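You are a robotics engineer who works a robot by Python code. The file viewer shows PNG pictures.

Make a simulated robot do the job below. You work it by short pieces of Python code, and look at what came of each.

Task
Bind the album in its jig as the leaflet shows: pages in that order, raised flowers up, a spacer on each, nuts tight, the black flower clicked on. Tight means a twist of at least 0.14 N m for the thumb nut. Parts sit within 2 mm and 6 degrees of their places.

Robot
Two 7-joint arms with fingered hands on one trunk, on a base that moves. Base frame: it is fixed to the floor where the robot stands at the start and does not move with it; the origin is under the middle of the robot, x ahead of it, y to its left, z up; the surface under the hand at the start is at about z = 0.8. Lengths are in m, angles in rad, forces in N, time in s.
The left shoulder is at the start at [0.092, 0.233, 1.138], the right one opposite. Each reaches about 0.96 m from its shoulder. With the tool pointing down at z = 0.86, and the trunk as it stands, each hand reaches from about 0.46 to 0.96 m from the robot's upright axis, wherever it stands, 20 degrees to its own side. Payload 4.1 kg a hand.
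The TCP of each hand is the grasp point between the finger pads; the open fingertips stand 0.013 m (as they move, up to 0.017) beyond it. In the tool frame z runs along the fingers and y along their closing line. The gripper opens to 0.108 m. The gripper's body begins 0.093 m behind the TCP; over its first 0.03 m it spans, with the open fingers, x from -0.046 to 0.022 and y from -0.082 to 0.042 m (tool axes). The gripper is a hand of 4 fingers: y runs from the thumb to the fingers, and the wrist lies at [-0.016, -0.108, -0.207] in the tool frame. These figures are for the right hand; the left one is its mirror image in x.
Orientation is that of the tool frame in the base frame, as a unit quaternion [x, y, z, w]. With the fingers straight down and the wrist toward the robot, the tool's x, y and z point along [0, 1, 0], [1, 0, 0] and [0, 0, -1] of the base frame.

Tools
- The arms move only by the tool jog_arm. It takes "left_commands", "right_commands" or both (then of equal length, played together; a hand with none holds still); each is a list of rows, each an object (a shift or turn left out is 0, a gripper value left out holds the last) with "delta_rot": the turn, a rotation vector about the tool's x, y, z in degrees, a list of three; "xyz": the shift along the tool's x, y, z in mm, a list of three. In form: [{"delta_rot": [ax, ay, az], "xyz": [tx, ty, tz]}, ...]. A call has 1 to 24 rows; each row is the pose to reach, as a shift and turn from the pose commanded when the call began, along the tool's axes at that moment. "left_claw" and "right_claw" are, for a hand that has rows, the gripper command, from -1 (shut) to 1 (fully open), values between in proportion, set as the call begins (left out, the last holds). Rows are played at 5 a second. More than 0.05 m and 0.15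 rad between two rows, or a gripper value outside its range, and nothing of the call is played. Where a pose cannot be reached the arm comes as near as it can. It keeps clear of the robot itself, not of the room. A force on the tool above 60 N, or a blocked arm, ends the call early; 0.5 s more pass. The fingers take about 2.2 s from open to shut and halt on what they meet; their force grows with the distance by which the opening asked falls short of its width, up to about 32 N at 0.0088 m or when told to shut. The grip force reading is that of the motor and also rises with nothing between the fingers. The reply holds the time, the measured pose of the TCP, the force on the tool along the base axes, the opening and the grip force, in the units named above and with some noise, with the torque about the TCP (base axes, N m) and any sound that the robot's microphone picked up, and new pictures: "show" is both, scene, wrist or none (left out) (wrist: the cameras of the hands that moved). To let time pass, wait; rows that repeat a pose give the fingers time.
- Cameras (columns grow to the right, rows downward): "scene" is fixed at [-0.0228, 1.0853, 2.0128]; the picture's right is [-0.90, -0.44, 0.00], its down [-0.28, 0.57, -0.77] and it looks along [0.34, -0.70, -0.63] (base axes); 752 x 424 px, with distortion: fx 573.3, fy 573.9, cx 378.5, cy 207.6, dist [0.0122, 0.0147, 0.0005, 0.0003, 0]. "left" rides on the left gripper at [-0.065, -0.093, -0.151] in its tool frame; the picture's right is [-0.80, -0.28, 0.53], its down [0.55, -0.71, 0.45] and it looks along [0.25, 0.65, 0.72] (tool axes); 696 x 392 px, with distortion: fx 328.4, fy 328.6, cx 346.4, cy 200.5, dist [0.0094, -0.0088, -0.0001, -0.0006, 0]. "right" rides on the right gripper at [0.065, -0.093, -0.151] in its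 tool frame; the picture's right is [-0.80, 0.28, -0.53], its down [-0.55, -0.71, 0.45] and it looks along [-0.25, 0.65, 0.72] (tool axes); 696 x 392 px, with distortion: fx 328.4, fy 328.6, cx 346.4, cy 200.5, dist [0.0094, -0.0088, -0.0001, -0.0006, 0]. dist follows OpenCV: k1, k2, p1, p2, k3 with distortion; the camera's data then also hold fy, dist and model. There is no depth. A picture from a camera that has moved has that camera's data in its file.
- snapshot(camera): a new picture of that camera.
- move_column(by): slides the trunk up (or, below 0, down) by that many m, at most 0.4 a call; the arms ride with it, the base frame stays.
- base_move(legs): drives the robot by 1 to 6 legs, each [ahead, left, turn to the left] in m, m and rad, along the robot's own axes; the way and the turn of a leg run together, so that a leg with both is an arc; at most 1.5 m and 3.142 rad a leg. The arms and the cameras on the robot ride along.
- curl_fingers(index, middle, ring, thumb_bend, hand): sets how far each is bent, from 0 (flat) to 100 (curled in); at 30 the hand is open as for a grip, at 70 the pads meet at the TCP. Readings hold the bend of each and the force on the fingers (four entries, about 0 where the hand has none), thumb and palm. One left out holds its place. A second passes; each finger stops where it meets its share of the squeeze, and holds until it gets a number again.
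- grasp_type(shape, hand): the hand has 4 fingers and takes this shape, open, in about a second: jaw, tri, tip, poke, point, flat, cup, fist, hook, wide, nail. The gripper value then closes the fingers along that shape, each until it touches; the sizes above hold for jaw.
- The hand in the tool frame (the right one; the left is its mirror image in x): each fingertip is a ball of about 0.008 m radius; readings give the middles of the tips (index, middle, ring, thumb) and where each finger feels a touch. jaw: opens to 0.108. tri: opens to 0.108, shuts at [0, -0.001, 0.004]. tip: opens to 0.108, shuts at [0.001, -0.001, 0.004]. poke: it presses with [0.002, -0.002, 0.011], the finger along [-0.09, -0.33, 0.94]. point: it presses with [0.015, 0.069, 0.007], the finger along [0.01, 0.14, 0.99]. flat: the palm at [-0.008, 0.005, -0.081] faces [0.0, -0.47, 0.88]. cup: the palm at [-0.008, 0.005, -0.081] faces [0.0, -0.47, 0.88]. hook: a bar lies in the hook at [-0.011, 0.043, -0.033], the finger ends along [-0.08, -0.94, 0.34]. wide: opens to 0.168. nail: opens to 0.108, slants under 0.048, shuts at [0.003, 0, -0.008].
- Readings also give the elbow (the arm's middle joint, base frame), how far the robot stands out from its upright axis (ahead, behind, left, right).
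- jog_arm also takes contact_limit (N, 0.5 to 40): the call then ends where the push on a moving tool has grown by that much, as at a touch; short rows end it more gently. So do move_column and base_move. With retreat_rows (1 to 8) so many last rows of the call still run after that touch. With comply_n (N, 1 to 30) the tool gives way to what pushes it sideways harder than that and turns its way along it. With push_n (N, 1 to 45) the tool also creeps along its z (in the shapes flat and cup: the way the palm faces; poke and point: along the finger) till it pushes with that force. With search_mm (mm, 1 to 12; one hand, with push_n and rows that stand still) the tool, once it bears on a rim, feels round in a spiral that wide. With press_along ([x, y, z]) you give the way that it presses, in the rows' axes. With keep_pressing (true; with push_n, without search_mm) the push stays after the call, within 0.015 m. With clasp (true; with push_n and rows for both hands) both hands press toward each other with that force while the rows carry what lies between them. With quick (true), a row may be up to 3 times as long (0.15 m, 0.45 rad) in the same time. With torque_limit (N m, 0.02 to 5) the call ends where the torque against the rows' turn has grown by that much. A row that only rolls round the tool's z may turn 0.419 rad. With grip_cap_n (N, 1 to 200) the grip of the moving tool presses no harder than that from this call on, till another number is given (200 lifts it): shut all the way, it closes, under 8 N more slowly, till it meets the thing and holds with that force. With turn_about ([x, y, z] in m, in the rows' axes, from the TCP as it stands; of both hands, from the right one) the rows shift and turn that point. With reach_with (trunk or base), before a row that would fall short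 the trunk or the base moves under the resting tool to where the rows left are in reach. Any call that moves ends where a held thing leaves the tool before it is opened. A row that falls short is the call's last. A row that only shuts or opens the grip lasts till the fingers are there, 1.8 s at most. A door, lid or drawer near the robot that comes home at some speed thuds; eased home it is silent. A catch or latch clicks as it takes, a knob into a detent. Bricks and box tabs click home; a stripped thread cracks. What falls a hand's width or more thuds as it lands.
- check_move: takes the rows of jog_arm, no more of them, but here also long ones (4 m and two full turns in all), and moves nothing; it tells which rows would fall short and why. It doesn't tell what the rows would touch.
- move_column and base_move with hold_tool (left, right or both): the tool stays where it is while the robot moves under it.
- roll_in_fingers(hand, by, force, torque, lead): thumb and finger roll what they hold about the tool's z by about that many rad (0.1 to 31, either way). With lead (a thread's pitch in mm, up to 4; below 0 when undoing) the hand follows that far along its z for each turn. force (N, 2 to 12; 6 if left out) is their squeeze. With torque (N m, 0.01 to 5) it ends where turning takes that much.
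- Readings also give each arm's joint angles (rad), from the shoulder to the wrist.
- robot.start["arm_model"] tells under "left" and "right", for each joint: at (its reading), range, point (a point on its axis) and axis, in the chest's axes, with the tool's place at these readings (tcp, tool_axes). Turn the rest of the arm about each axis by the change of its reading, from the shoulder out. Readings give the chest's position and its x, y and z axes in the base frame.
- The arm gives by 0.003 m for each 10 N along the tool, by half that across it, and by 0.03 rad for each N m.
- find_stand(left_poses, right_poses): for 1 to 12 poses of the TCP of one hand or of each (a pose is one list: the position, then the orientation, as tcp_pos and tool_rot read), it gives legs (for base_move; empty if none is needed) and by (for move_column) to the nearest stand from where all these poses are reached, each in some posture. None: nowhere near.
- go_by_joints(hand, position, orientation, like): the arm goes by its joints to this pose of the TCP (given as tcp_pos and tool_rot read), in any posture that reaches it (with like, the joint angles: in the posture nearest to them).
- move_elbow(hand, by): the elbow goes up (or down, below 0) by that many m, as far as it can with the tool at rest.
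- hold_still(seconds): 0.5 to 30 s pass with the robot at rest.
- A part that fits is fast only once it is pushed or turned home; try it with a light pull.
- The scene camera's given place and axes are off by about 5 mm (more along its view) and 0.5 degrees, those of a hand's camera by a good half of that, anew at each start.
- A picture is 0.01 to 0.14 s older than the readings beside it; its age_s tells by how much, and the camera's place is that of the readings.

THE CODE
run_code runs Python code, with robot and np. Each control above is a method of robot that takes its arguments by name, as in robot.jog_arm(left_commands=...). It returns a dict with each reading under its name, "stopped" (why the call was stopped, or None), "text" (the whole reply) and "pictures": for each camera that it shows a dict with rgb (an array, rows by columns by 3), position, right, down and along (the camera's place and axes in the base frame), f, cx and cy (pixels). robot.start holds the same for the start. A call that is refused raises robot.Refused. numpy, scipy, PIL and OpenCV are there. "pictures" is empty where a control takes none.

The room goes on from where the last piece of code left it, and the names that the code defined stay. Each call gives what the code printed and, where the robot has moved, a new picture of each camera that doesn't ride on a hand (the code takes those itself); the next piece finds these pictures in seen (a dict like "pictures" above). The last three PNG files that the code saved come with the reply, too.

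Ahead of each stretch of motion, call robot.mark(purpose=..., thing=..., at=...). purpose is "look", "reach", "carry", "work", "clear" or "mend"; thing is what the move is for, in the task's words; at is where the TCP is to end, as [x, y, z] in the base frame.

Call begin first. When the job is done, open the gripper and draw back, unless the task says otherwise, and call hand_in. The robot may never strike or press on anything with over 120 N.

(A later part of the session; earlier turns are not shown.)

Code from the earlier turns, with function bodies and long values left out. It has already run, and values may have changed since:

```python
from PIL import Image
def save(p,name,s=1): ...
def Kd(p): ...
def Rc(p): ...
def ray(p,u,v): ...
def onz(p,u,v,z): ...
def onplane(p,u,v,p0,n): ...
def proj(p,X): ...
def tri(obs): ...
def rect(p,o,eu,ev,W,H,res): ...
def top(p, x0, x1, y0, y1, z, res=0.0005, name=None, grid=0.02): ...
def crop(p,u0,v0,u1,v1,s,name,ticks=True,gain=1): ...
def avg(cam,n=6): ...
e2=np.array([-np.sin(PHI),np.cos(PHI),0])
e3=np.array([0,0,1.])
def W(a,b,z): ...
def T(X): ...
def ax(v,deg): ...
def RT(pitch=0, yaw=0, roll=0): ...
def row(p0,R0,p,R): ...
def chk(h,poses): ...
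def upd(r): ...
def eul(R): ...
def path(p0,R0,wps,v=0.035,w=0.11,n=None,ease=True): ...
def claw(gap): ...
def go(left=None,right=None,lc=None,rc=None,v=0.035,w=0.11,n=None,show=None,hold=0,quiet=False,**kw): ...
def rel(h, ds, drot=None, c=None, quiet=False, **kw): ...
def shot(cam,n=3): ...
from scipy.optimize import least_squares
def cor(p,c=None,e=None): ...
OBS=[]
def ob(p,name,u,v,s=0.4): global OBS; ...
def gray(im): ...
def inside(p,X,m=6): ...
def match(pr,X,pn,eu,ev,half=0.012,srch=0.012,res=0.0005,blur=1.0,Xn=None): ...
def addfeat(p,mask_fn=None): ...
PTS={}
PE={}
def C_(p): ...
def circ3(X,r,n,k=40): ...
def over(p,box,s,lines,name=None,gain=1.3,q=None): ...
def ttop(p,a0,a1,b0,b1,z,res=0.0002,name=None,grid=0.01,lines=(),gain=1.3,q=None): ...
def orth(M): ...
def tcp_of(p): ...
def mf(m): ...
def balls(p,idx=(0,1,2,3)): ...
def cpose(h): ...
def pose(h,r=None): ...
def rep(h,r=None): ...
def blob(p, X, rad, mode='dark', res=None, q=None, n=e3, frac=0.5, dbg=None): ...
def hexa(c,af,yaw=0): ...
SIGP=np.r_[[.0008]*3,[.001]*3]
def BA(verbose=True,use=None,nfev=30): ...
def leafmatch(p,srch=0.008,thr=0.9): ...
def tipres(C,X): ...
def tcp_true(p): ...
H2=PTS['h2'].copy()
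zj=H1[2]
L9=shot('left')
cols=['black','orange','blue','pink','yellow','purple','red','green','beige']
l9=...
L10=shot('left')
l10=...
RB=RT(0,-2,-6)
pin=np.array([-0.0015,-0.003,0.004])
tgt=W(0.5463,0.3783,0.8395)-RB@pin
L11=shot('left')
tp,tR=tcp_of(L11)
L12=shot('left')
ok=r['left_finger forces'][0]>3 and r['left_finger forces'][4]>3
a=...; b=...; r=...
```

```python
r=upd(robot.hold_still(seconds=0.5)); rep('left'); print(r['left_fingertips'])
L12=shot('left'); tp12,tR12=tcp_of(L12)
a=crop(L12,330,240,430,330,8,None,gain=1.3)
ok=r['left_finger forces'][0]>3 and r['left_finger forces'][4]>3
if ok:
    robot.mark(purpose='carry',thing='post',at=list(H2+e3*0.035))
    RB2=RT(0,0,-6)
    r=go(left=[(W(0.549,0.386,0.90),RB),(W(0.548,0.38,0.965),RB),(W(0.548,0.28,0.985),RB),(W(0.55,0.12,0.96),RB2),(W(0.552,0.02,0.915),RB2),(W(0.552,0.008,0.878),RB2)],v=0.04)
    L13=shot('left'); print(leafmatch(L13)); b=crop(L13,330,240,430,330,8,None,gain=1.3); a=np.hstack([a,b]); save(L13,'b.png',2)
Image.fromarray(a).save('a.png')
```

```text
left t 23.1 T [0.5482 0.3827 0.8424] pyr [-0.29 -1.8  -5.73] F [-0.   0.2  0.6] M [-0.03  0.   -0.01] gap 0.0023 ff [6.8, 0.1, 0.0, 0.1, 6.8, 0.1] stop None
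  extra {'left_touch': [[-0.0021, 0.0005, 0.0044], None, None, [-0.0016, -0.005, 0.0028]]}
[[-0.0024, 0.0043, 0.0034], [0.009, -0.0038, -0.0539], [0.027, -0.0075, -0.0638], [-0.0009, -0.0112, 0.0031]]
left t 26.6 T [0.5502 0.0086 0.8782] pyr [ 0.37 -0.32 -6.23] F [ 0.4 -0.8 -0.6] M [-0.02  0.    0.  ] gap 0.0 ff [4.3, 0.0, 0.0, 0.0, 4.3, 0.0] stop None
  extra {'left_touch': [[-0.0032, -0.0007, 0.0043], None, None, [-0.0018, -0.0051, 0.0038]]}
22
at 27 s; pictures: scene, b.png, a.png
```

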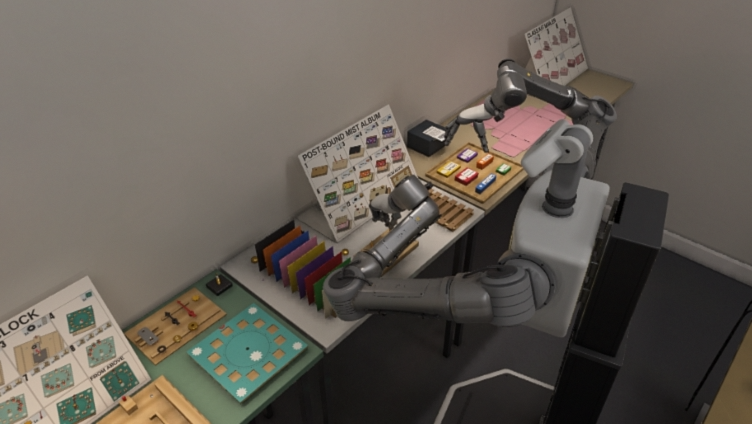

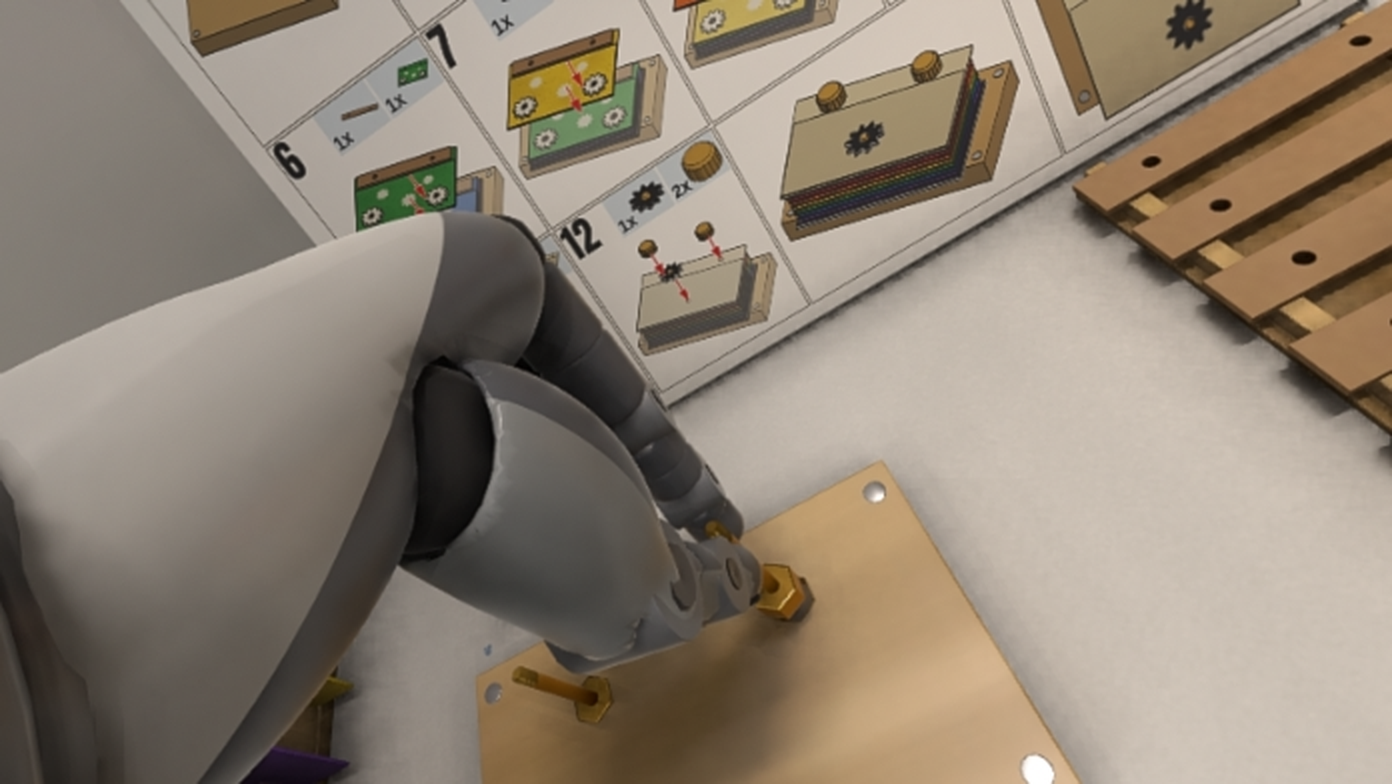

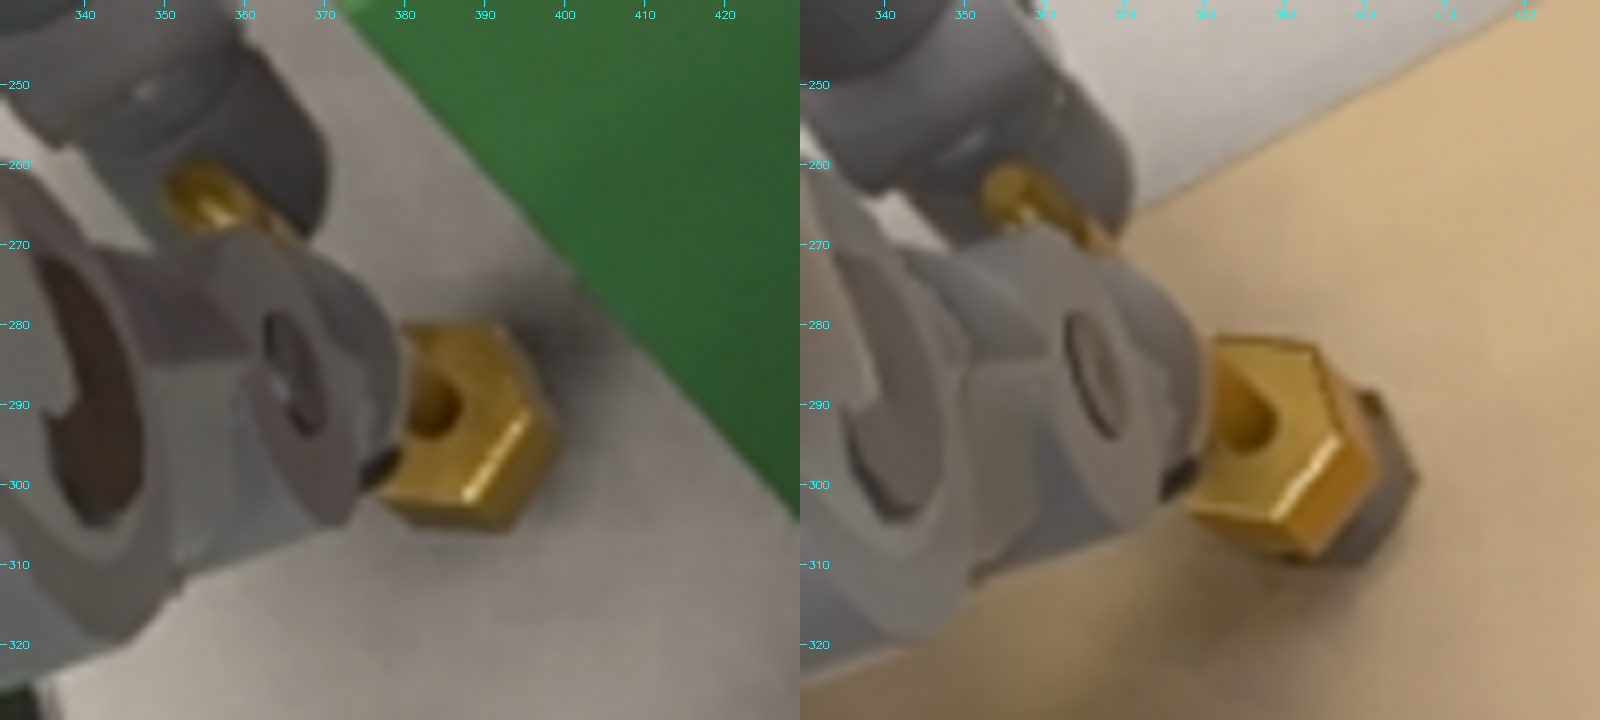

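```python
def resect(p,verbose=True):
    o=[x for x in OBS if x[0]==p['id'] and x[1] in PTS]
    X=np.array([PTS[x[1]] for x in o]); uv=np.array([x[2:4] for x in o]); s=np.array([x[4] for x in o])
    if len(o)==0: return
    f=lambda e:np.r_[((proj(cor(p,None,e),X)-uv)/s[:,None]).ravel(),e/SIGP]
    r=least_squares(f,np.zeros(6),loss='soft_l1',f_scale=1.5,x_scale=0.001); PE[p['id']]=r.x
    if verbose: print('resect',len(o),'rms',np.sqrt(((proj(C_(p),X)-uv)**2).mean()).round(2),(T(Rc(p).T@r.x[:3])*1000).round(1),np.degrees(r.x[3:]).round(2))
for nm in('sBR','sBL'):
    b=blob(L13,PTS[nm],.007,'blue'); ob(L13,nm,*b[0],0.3)
resect(L13)
H1=PTS['h1'].copy(); H2=PTS['h2'].copy()
q=C_(L13); tp,tR=tcp_true(L13); zh=tp[2]-0.0316
hd=onz(q,384.8,292.6,zh); top_=onz(q,356.2,263.3,zh+0.0395); print(T(hd),T(top_),T(tp))
ttop(L13,.53,.565,-.012,.023,zh,0.00004,'a.png',grid=.005,lines=[hexa(hd,.0138,-4),(hexa(H2,.015),(255,0,0))])
```

```text
resect 24 rms 0.18 [ 0.1 -0.  -0.2] [-0.01 -0.01  0.07]
[0.54292391 0.00430129 0.84639969] [0.54622495 0.00390018 0.88589969] [0.55025828 0.00849963 0.87799969]
at 27 s; pictures: a.png
```

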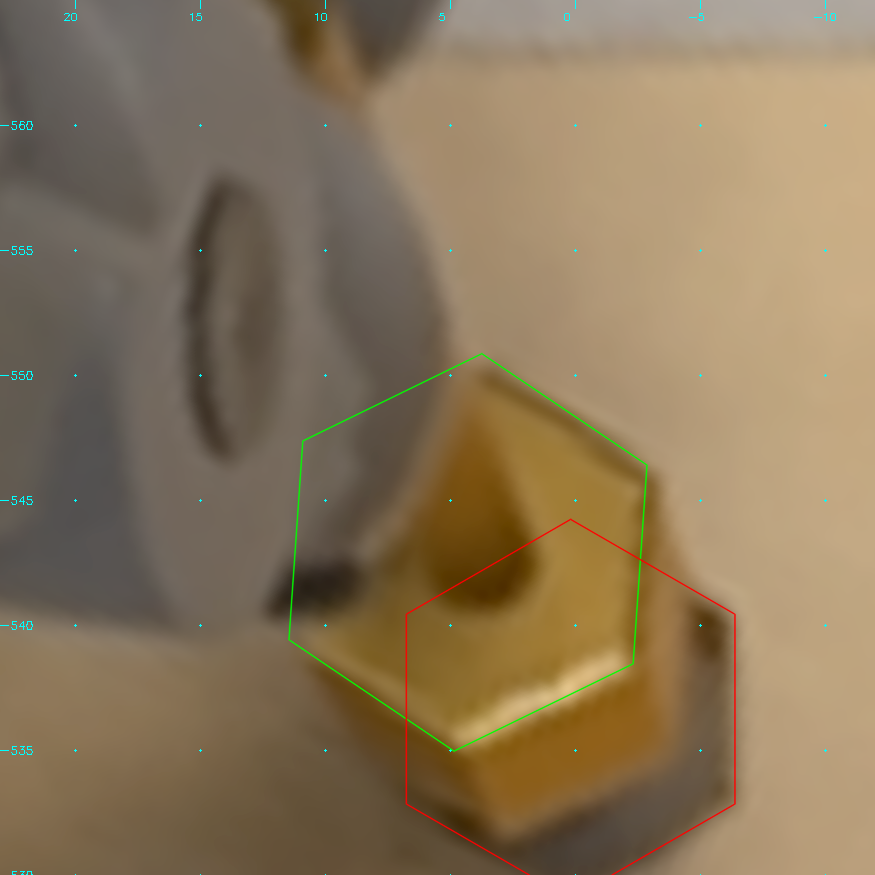

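```python
hd=W(0.5427,0.0040,zh); hd_t=tR.T@(hd-tp)
R2=ax(e3,3.5)@ax(-e2,3.8)@tR
tgt=H2+e3*0.0105-R2@hd_t
pp,RR=pose('left')
r=go(left=[(tgt+(pp-tp),R2)],v=0.008,w=0.04)
L14=shot('left'); leafmatch(L14)
for nm in('sBR','sBL'):
    b=blob(L14,PTS[nm],.007,'blue'); ob(L14,nm,*b[0],0.3)
resect(L14); tp,tR=tcp_true(L14); hd=tp+tR@hd_t; print(T(hd),T(H2))
over(L14,(345,250,425,325),11,[hexa(H2,.015),(hexa(hd,.0138,0),(255,0,0)),(hexa(hd-e3*.0075,.0138,0),(255,0,255)),np.array([hd,hd+e3*.0395])],'a.png')
```

```text
left t 28.0 T [0.5546 0.0094 0.864 ] pyr [ 4.22  2.93 -6.27] F [-0.5 -0.4  0.6] M [-0.02  0.01 -0.03] gap 0.0 ff [2.8, 0.0, 0.0, 0.1, 3.3, 0.1] stop None
  extra {'left_touch': [[-0.003, 0.0004, 0.0038], None, None, [-0.0022, -0.0055, 0.0039]]}
resect 24 rms 0.09 [-0.5  0.1 -0. ] [0.01 0.03 0.02]
[0.5489711  0.00475972 0.83198498] [0.54775814 0.00534738 0.82037588]
at 28 s; pictures: scene, a.png
```

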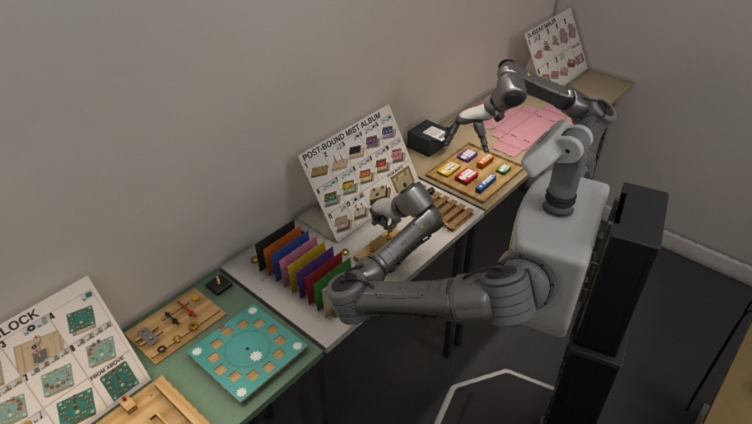

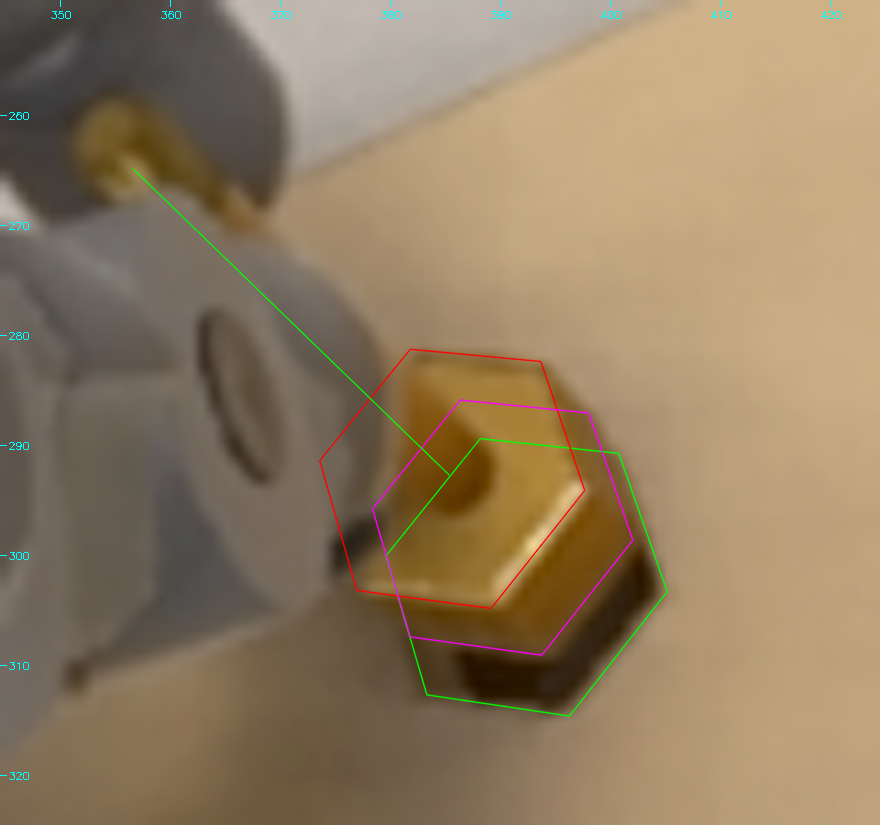

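```python
r=rel('left',[(-0.001,0.0005,-z) for z in (0.002,0.005,0.008,0.010,0.012,0.014,0.015)],contact_limit=2.5)
L15=shot('left'); over(L15,(340,245,440,335),9,[hexa(H2,.015)],'a.png')
```

```text
left t 29.0 T [0.5546 0.0097 0.8622] pyr [ 4.19  3.   -6.19] F [-0.4 -0.  -0.3] M [ 0.03  0.02 -0.01] gap 0.0 ff [3.9, 0.0, 0.0, 0.0, 3.9, 0.0] stop stopped in row 3 (left hand): the force on the tool changed by as much as was asked; the commanded pose now lies on the row's line, as far along as the tool got
  extra {'left_touch': [[-0.0028, 0.0003, 0.0046], None, None, [-0.0024, -0.004, 0.003]], 'stopped in row 3 (left hand)': "the force on the tool changed by as much as was asked; the commanded pose now lies on the row's line, as far along as the tool got"}
at 29 s; pictures: scene, a.png
```

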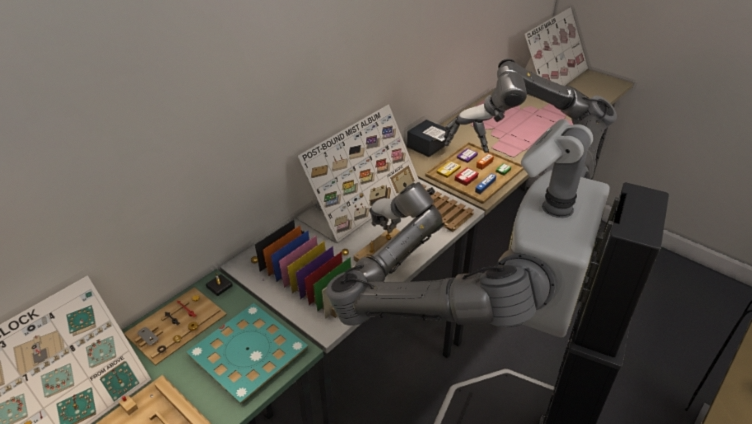

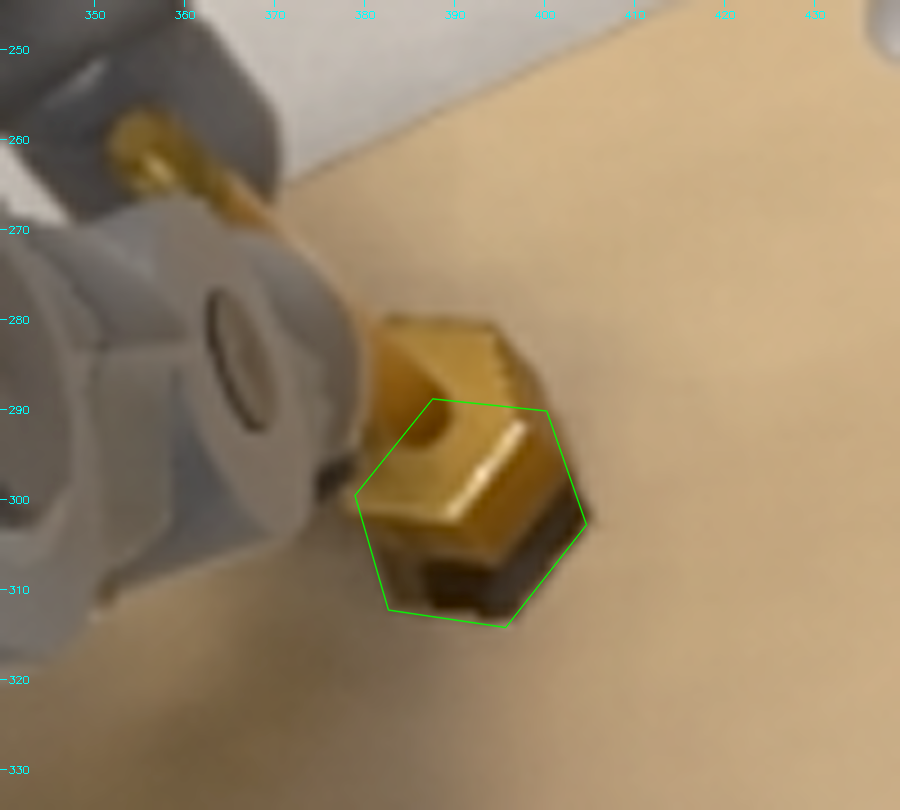

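```python
leafmatch(L15)
for nm in('sBR','sBL'):
    b=blob(L15,PTS[nm],.007,'blue'); ob(L15,nm,*b[0],0.3)
resect(L15); q=C_(L15)
print(T(onz(q,385.3,290.2,zj+0.0075)),T(H2),T(tcp_true(L15)[0]))
ttop(L15,.533,.563,-.01,.02,zj,0.00004,'a.png',grid=.005,lines=[(hexa(H2,.015),(255,0,0))])
```

```text
resect 23 rms 0.08 [-0.3  0.4  0.7] [-0.02 -0.02  0.03]
[0.5521663  0.00556854 0.82799215] [0.54775814 0.00534738 0.82037588] [0.55428001 0.01007655 0.86287785]
at 29 s; pictures: a.png
```

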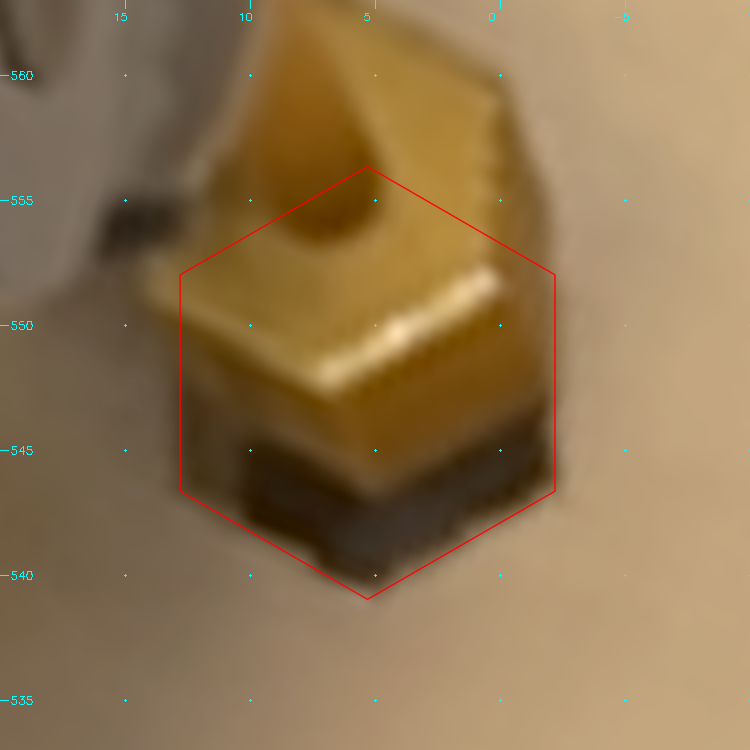

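```python
r=rel('left',[(-0.002,0,0.0012),(-0.0038,0.0002,0.001),(-0.0038,0.0002,0)]+[(-0.0038,0.0002,-z) for z in (0.002,0.004,0.006,0.008,0.010,0.011)],contact_limit=2.5)
L16=shot('left'); leafmatch(L16); resect(L16); over(L16,(340,245,440,335),9,[hexa(H2,.015)],'a.png')
```

```text
left t 31.2 T [0.5501 0.0092 0.8539] pyr [ 4.3   3.02 -6.22] F [0.4 0.6 2. ] M [ 0.04 -0.01  0.  ] gap 0.004 ff [3.2, 0.1, 0.1, 0.0, 3.3, 0.0] stop None
  extra {'left_touch': [[-0.0032, 0.0002, 0.0035], None, None, [-0.0027, -0.0047, 0.0034]]}
resect 19 rms 0.07 [-0.1  0.4 -1.1] [ 0.03 -0.02 -0.01]
at 31 s; pictures: scene, a.png
```

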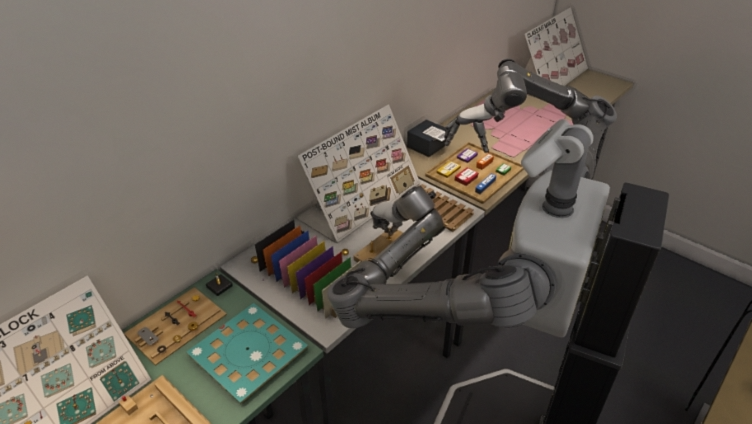

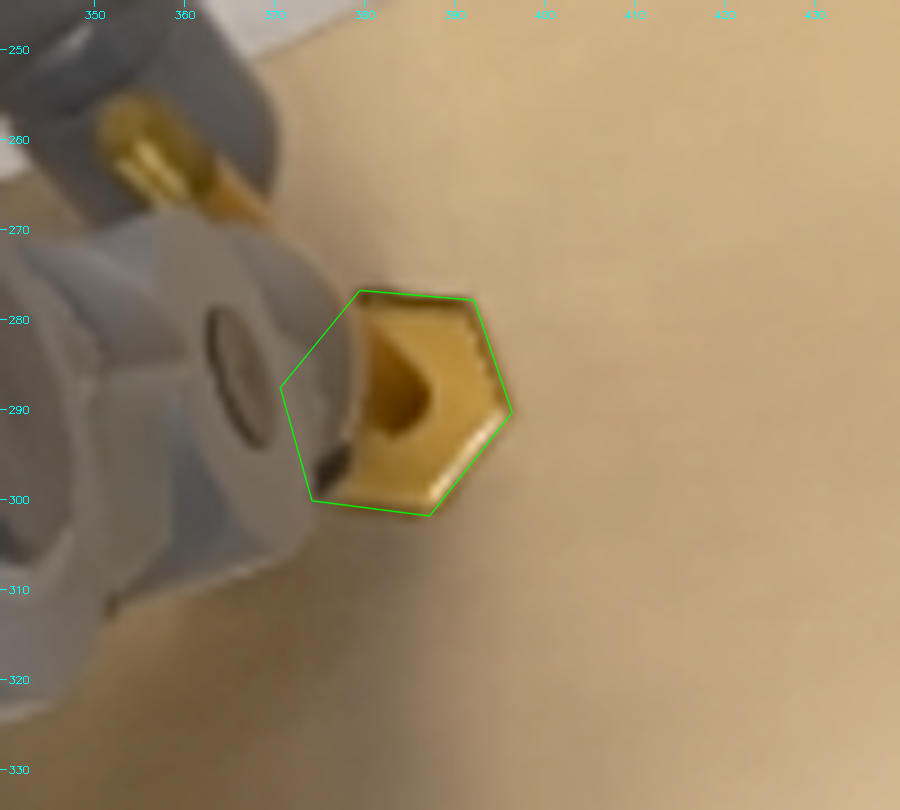

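```python
robot.mark(purpose='clear',thing='post',at=list(W(0.56,0.03,0.92)))
r=rel('left',[(0,0,0.0),(0,0,0.0),(0,0,0.001),(0,0.001,0.012),(0.002,0.006,0.035),(0.006,0.016,0.06)],c=claw(0.035))
L17=shot('left'); leafmatch(L17); 
for nm in('sBR','sBL'):
    b=blob(L17,PTS[nm],.007,'blue'); ob(L17,nm,*b[0],0.3)
resect(L17); R2_=shot('right')
save(L17,'a.png',2)
robot.mark(purpose='reach',thing='black back cover',at=list(W(0.751,0.284,0.907)))
r=upd(robot.grasp_type(shape='tri',hand='left')); print(r['left_fingertips'],r['left_bend'])
r=go(left=[(W(0.60,0.15,0.97),RT()),(W(0.70,0.27,0.98),RT()),(W(0.748,0.284,0.955),RT())],lc=claw(0.014),v=0.04)
print(r['left_fingertips'],r['left_bend'])
L18=shot('left'); print(leafmatch(L18)); save(L18,'b.png',2)
```

```text
left t 34.1 T [0.5568 0.0257 0.9109] pyr [ 4.19  2.95 -6.22] F [-0.5 -0.2  0. ] M [-0.01  0.02  0.03] gap 0.0368 ff [0.0, 0.0, 0.0, 0.1, 0.0, 0.0] stop None
resect 30 rms 0.64 [-1.5  1.2  0.8] [0.03 0.02 0.05]
[[-0.0074, 0.0607, 0.004], [0.01, 0.0574, 0.0038], [0.027, -0.0079, -0.0605], [0.0071, -0.0616, 0.0021]] [32.0, 33.0, 95.0, 32.0]
left t 37.9 T [0.748  0.2836 0.9569] pyr [-0.36  0.14 -0.15] F [ 0.3 -0.  -0.2] M [0.01 0.02 0.01] gap 0.0139 ff [0.0, 0.1, 0.0, 0.1, 0.0, 0.1] stop None
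[[-0.0092, 0.0134, 0.0047], [0.0096, 0.0148, 0.0038], [0.027, -0.0079, -0.0605], [-0.0009, -0.0148, 0.0032]] [65.0, 65.0, 95.0, 65.0]
0
at 38 s; pictures: scene, a.png, b.png
```

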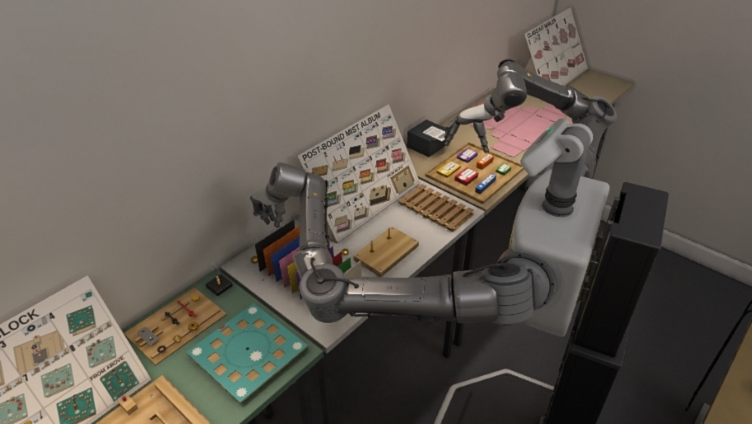

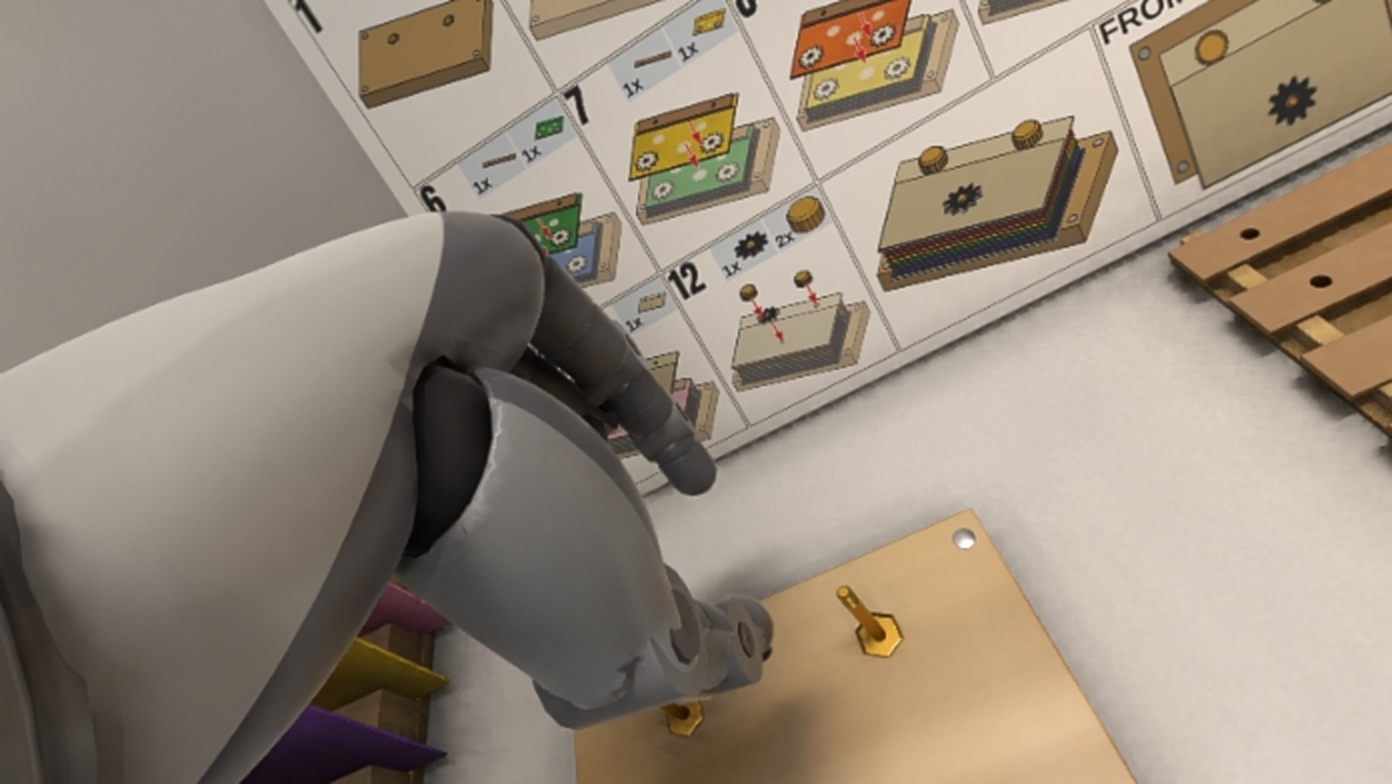

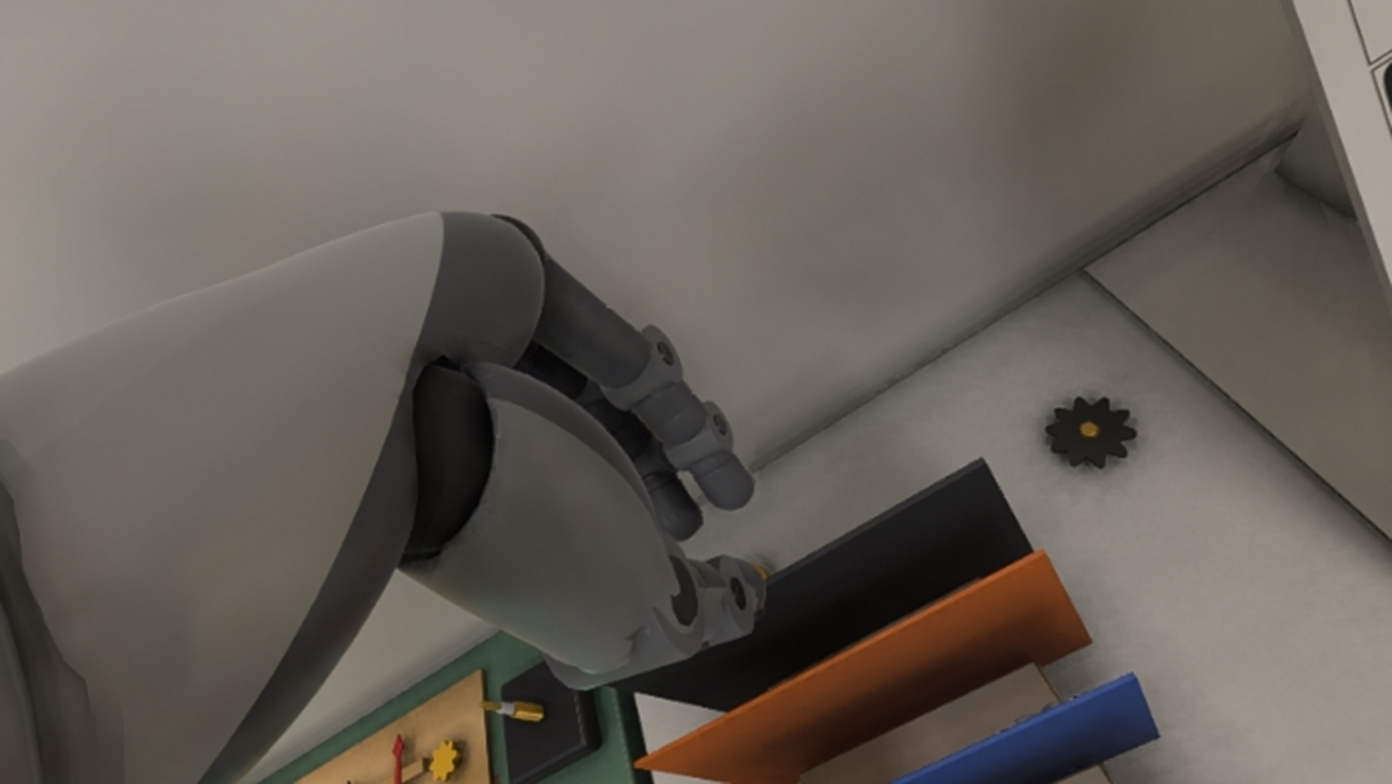

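```python
OBS=[o for o in OBS if not(o[0]==L17['id'] and o[1]=='sBL')]; resect(L17)
ob(L18,'flower',544.3,214.4,.3); resect(L18)
print('black TR',T(tri([(C_(L18),491.3,229.3),(C_(L9),362.6,79.2)])[0]), 'orange TR',T(tri([(C_(L18),521.5,274.5),(C_(L9),372.6,94.6)])[0]),'orange TL',T(tri([(C_(L18),317,383),(C_(L10),325,69)])[0]))
ttop(L18,.67,.80,.13,.36,.9145,0.0002,'a.png')
print('post2 top',T(tri([(C_(L17),421.3,296),(C_(R2_),0,0)])[0]) if 0 else '')
crop(R2_,0,0,140,130,8,'b.png',gain=1.3)
```

```text
resect 29 rms 0.1 [-1.4  1.3  0.9] [ 0.03 -0.    0.03]
resect 1 rms 0.08 [0.7 1.3 0.2] [ 0.    0.03 -0.  ]
black TR [0.74577541 0.21231801 0.91763953] orange TR [0.71796442 0.21303909 0.91166315] orange TL [0.71682412 0.35283476 0.91194188]
post2 top
at 38 s; pictures: a.png, b.png
```

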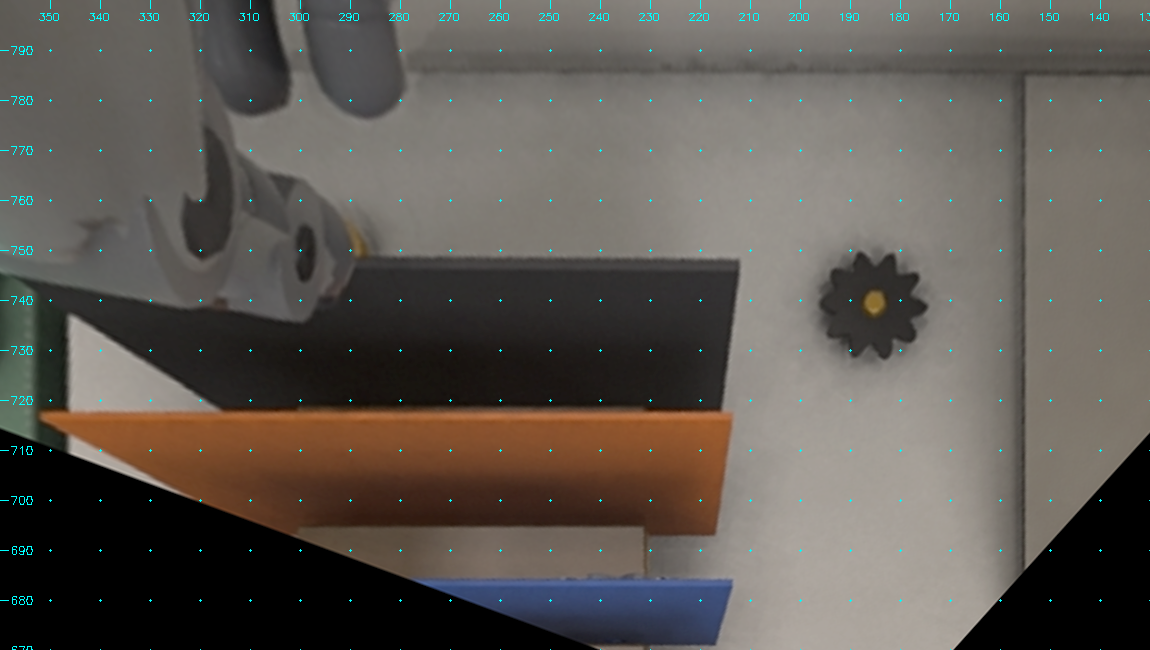

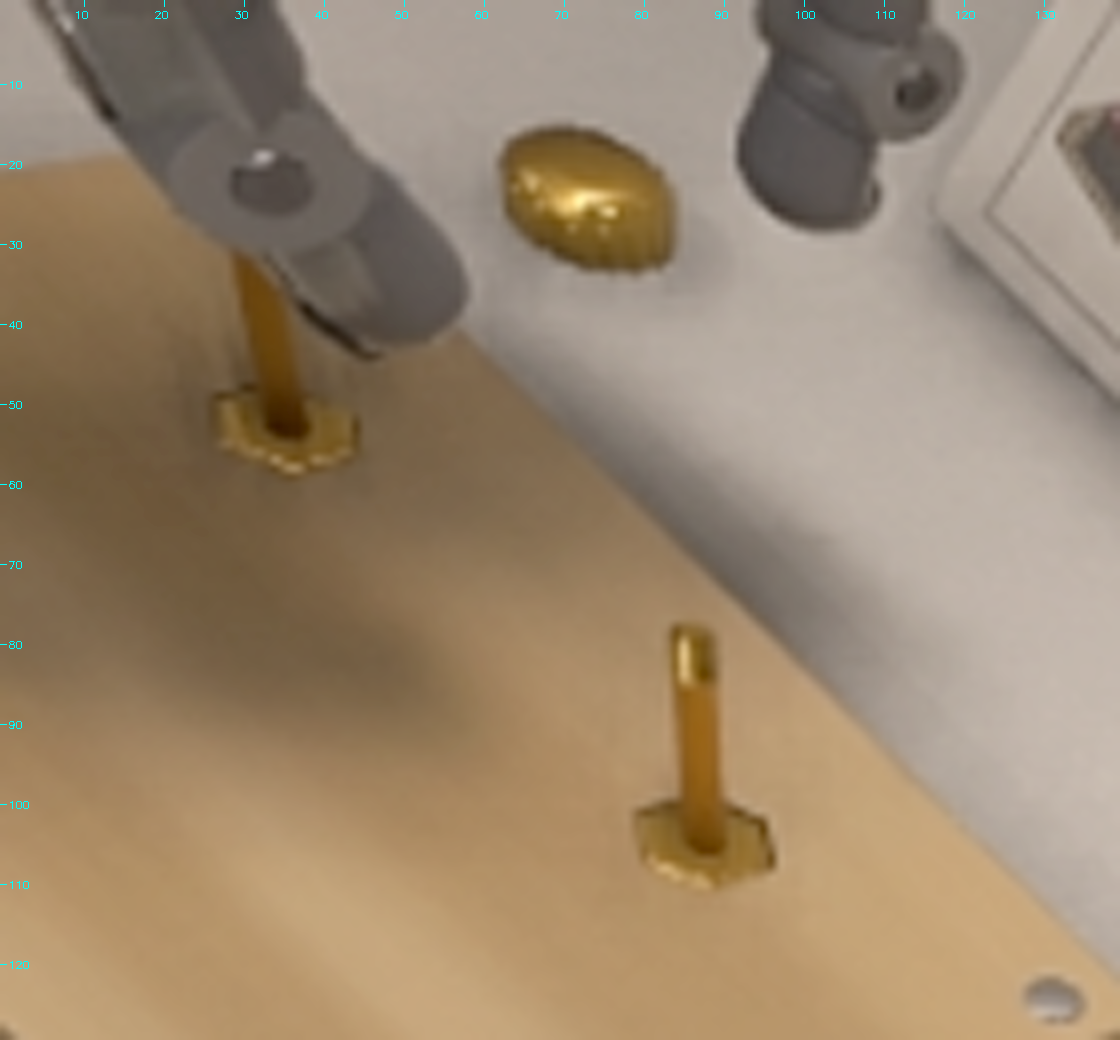

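```python
RP=RT(-4)
r=go(left=[(W(0.7478,0.2845,0.93),RP),(W(0.7478,0.2845,0.909),RP)],lc=claw(0.0105),v=0.015)
L19=shot('left')
r=rel('left',[(0,0,0)]*4,c=-1,grip_cap_n=15); print(r['left_fingertips'])
L20=shot('left')
Image.fromarray(np.vstack([crop(L19,250,120,650,392,3,None,gain=1.4),crop(L20,250,120,650,392,3,None,gain=1.4)])).save('a.png')
```

```text
left t 39.3 T [0.748  0.2841 0.9083] pyr [-3.74  0.03  0.23] F [0.4 0.9 0.1] M [-0.04  0.02 -0.01] gap 0.0112 ff [0.0, 0.0, 0.0, 0.0, 0.0, 0.0] stop None
left t 41.0 T [0.7486 0.2839 0.9083] pyr [-3.7  -0.03  0.23] F [ 0.3 -0.1 -0. ] M [ 0.03 -0.06 -0.02] gap 0.0 ff [6.1, 7.1, 0.0, 0.0, 12.9, 0.1] stop None
  extra {'left_touch': [[-0.0091, 0.0011, 0.004], [0.0103, 0.0012, 0.0038], None, [-0.0016, -0.0013, 0.0019]]}
[[-0.009, 0.0067, 0.0042], [0.011, 0.0059, 0.004], [0.0265, -0.007, -0.0685], [-0.0011, -0.007, 0.003]]
at 41 s; pictures: scene, a.png
```

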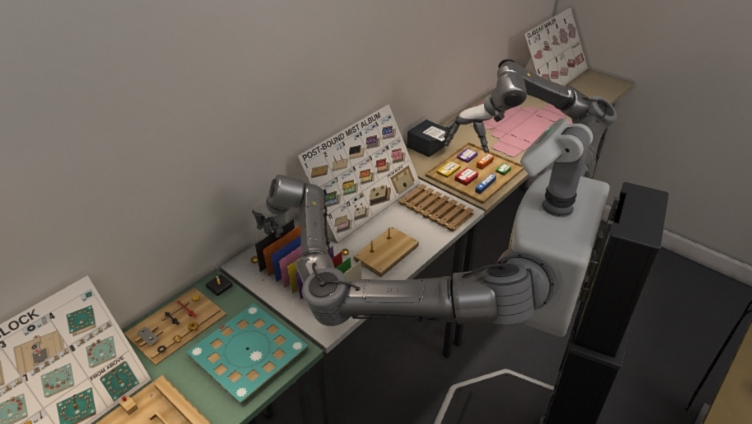

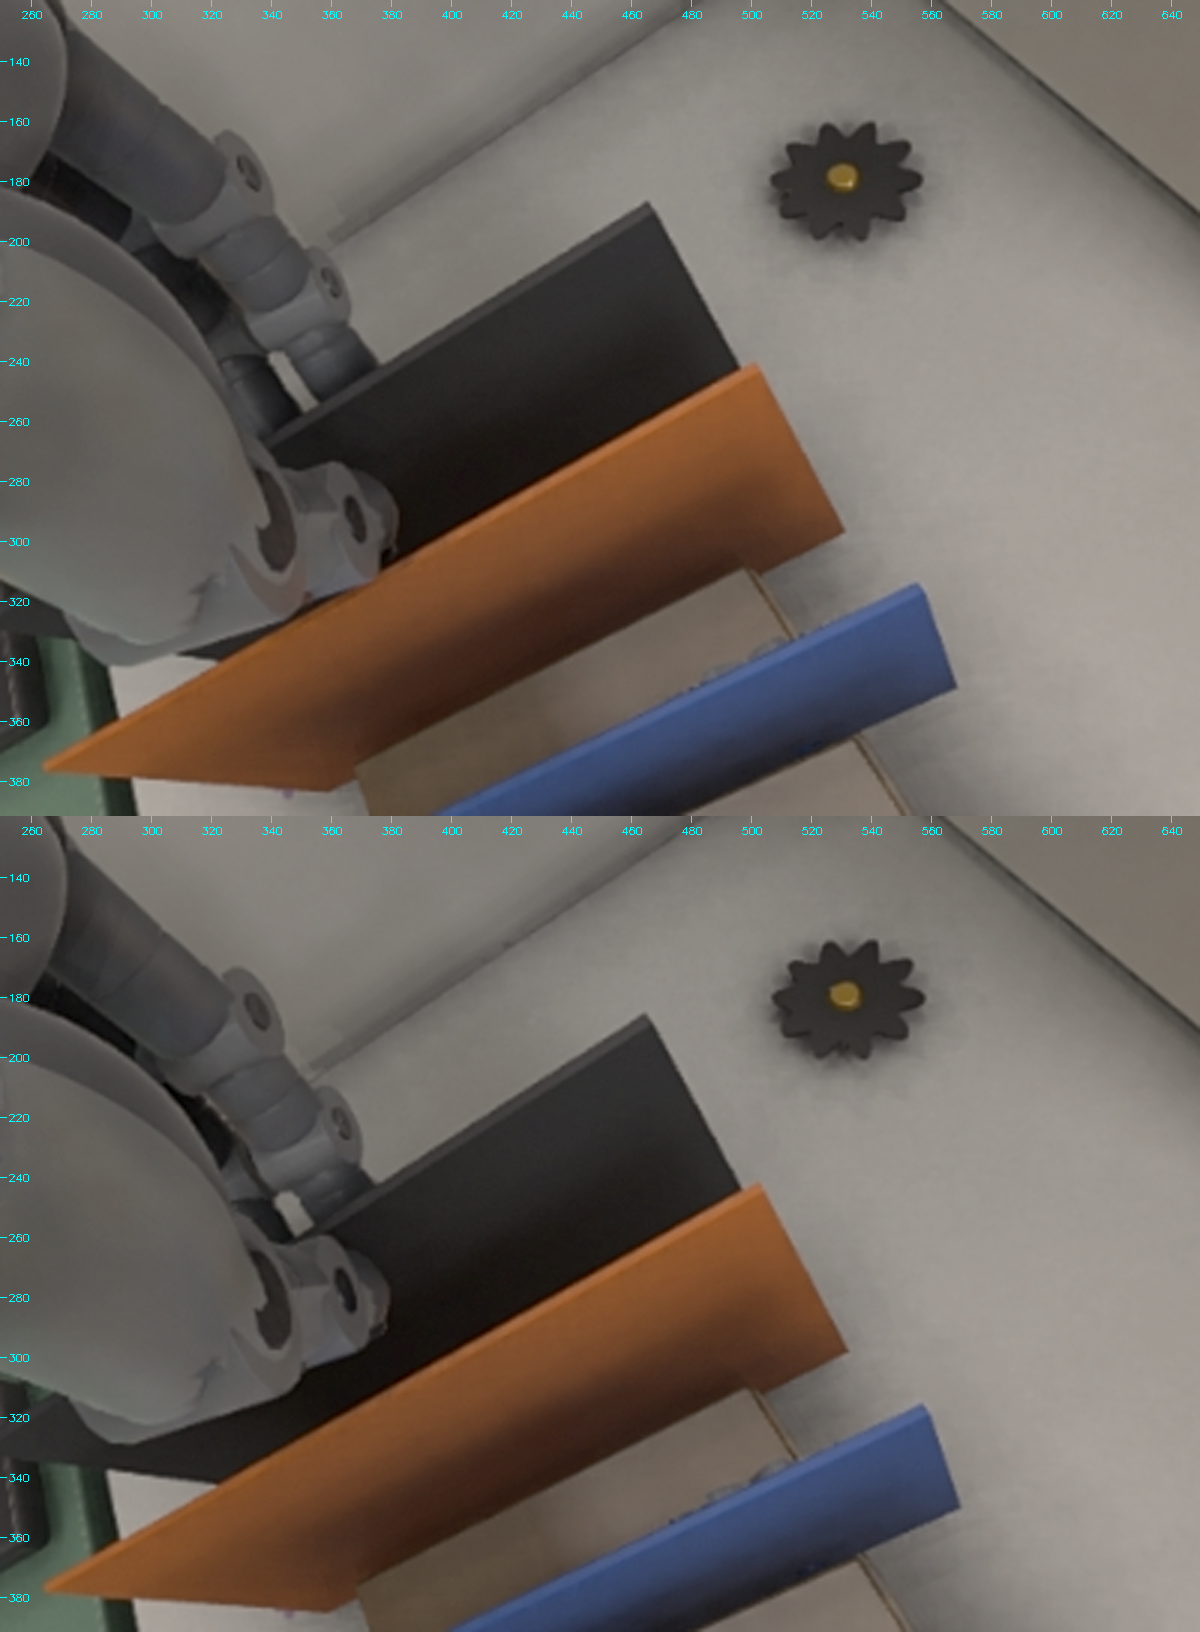

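```python
R2_['cam']='right'
PE[R2_['id']]=np.zeros(6); leafmatch(R2_); resect(R2_)
for pp,uv in ((L13,[(576,80.5),(610,102.5),(652,128.7)]),):
    for (u,v),(u2,v2) in zip(uv,[(260.7,187.5),(244.3,200.4),(225.8,214.5)]):
        b1=blob(pp,onz(C_(pp),u,v,0.82),0.006); b2=blob(R2_,onz(C_(R2_),u2,v2,0.82),0.006)
        X,e=tri([(C_(pp),*b1[0]),(C_(R2_),*b2[0])]); print(T(X).round(4),e,b1[2],b2[2])
zs=X[2]
ttop(R2_,.41,.68,-.32,-.13,zs,0.00022,'a.png')
crop(L13,520,0,696,230,6,'b.png',gain=1.3)
crop(R2_,80,240,240,392,7,'c.png',gain=1.3)
```

```text
resect 44 rms 0.05 [-0.1 -0.   0.3] [-0.   -0.   -0.01]
[ 0.6384 -0.1894  0.8157] [array([-0.1, -0.1]), array([-0.,  0.])] 0.0059408922040429845 0.0062841957344907705
[ 0.6054 -0.1893  0.8157] [array([-0.1, -0.1]), array([-0.,  0.])] 0.00591673231458829 0.006140083299077316
[ 0.5724 -0.1893  0.8158] [array([-0.1, -0.1]), array([-0.,  0.])] 0.005804301711118436 0.006079126399898106
at 41 s; pictures: a.png, b.png, c.png
```

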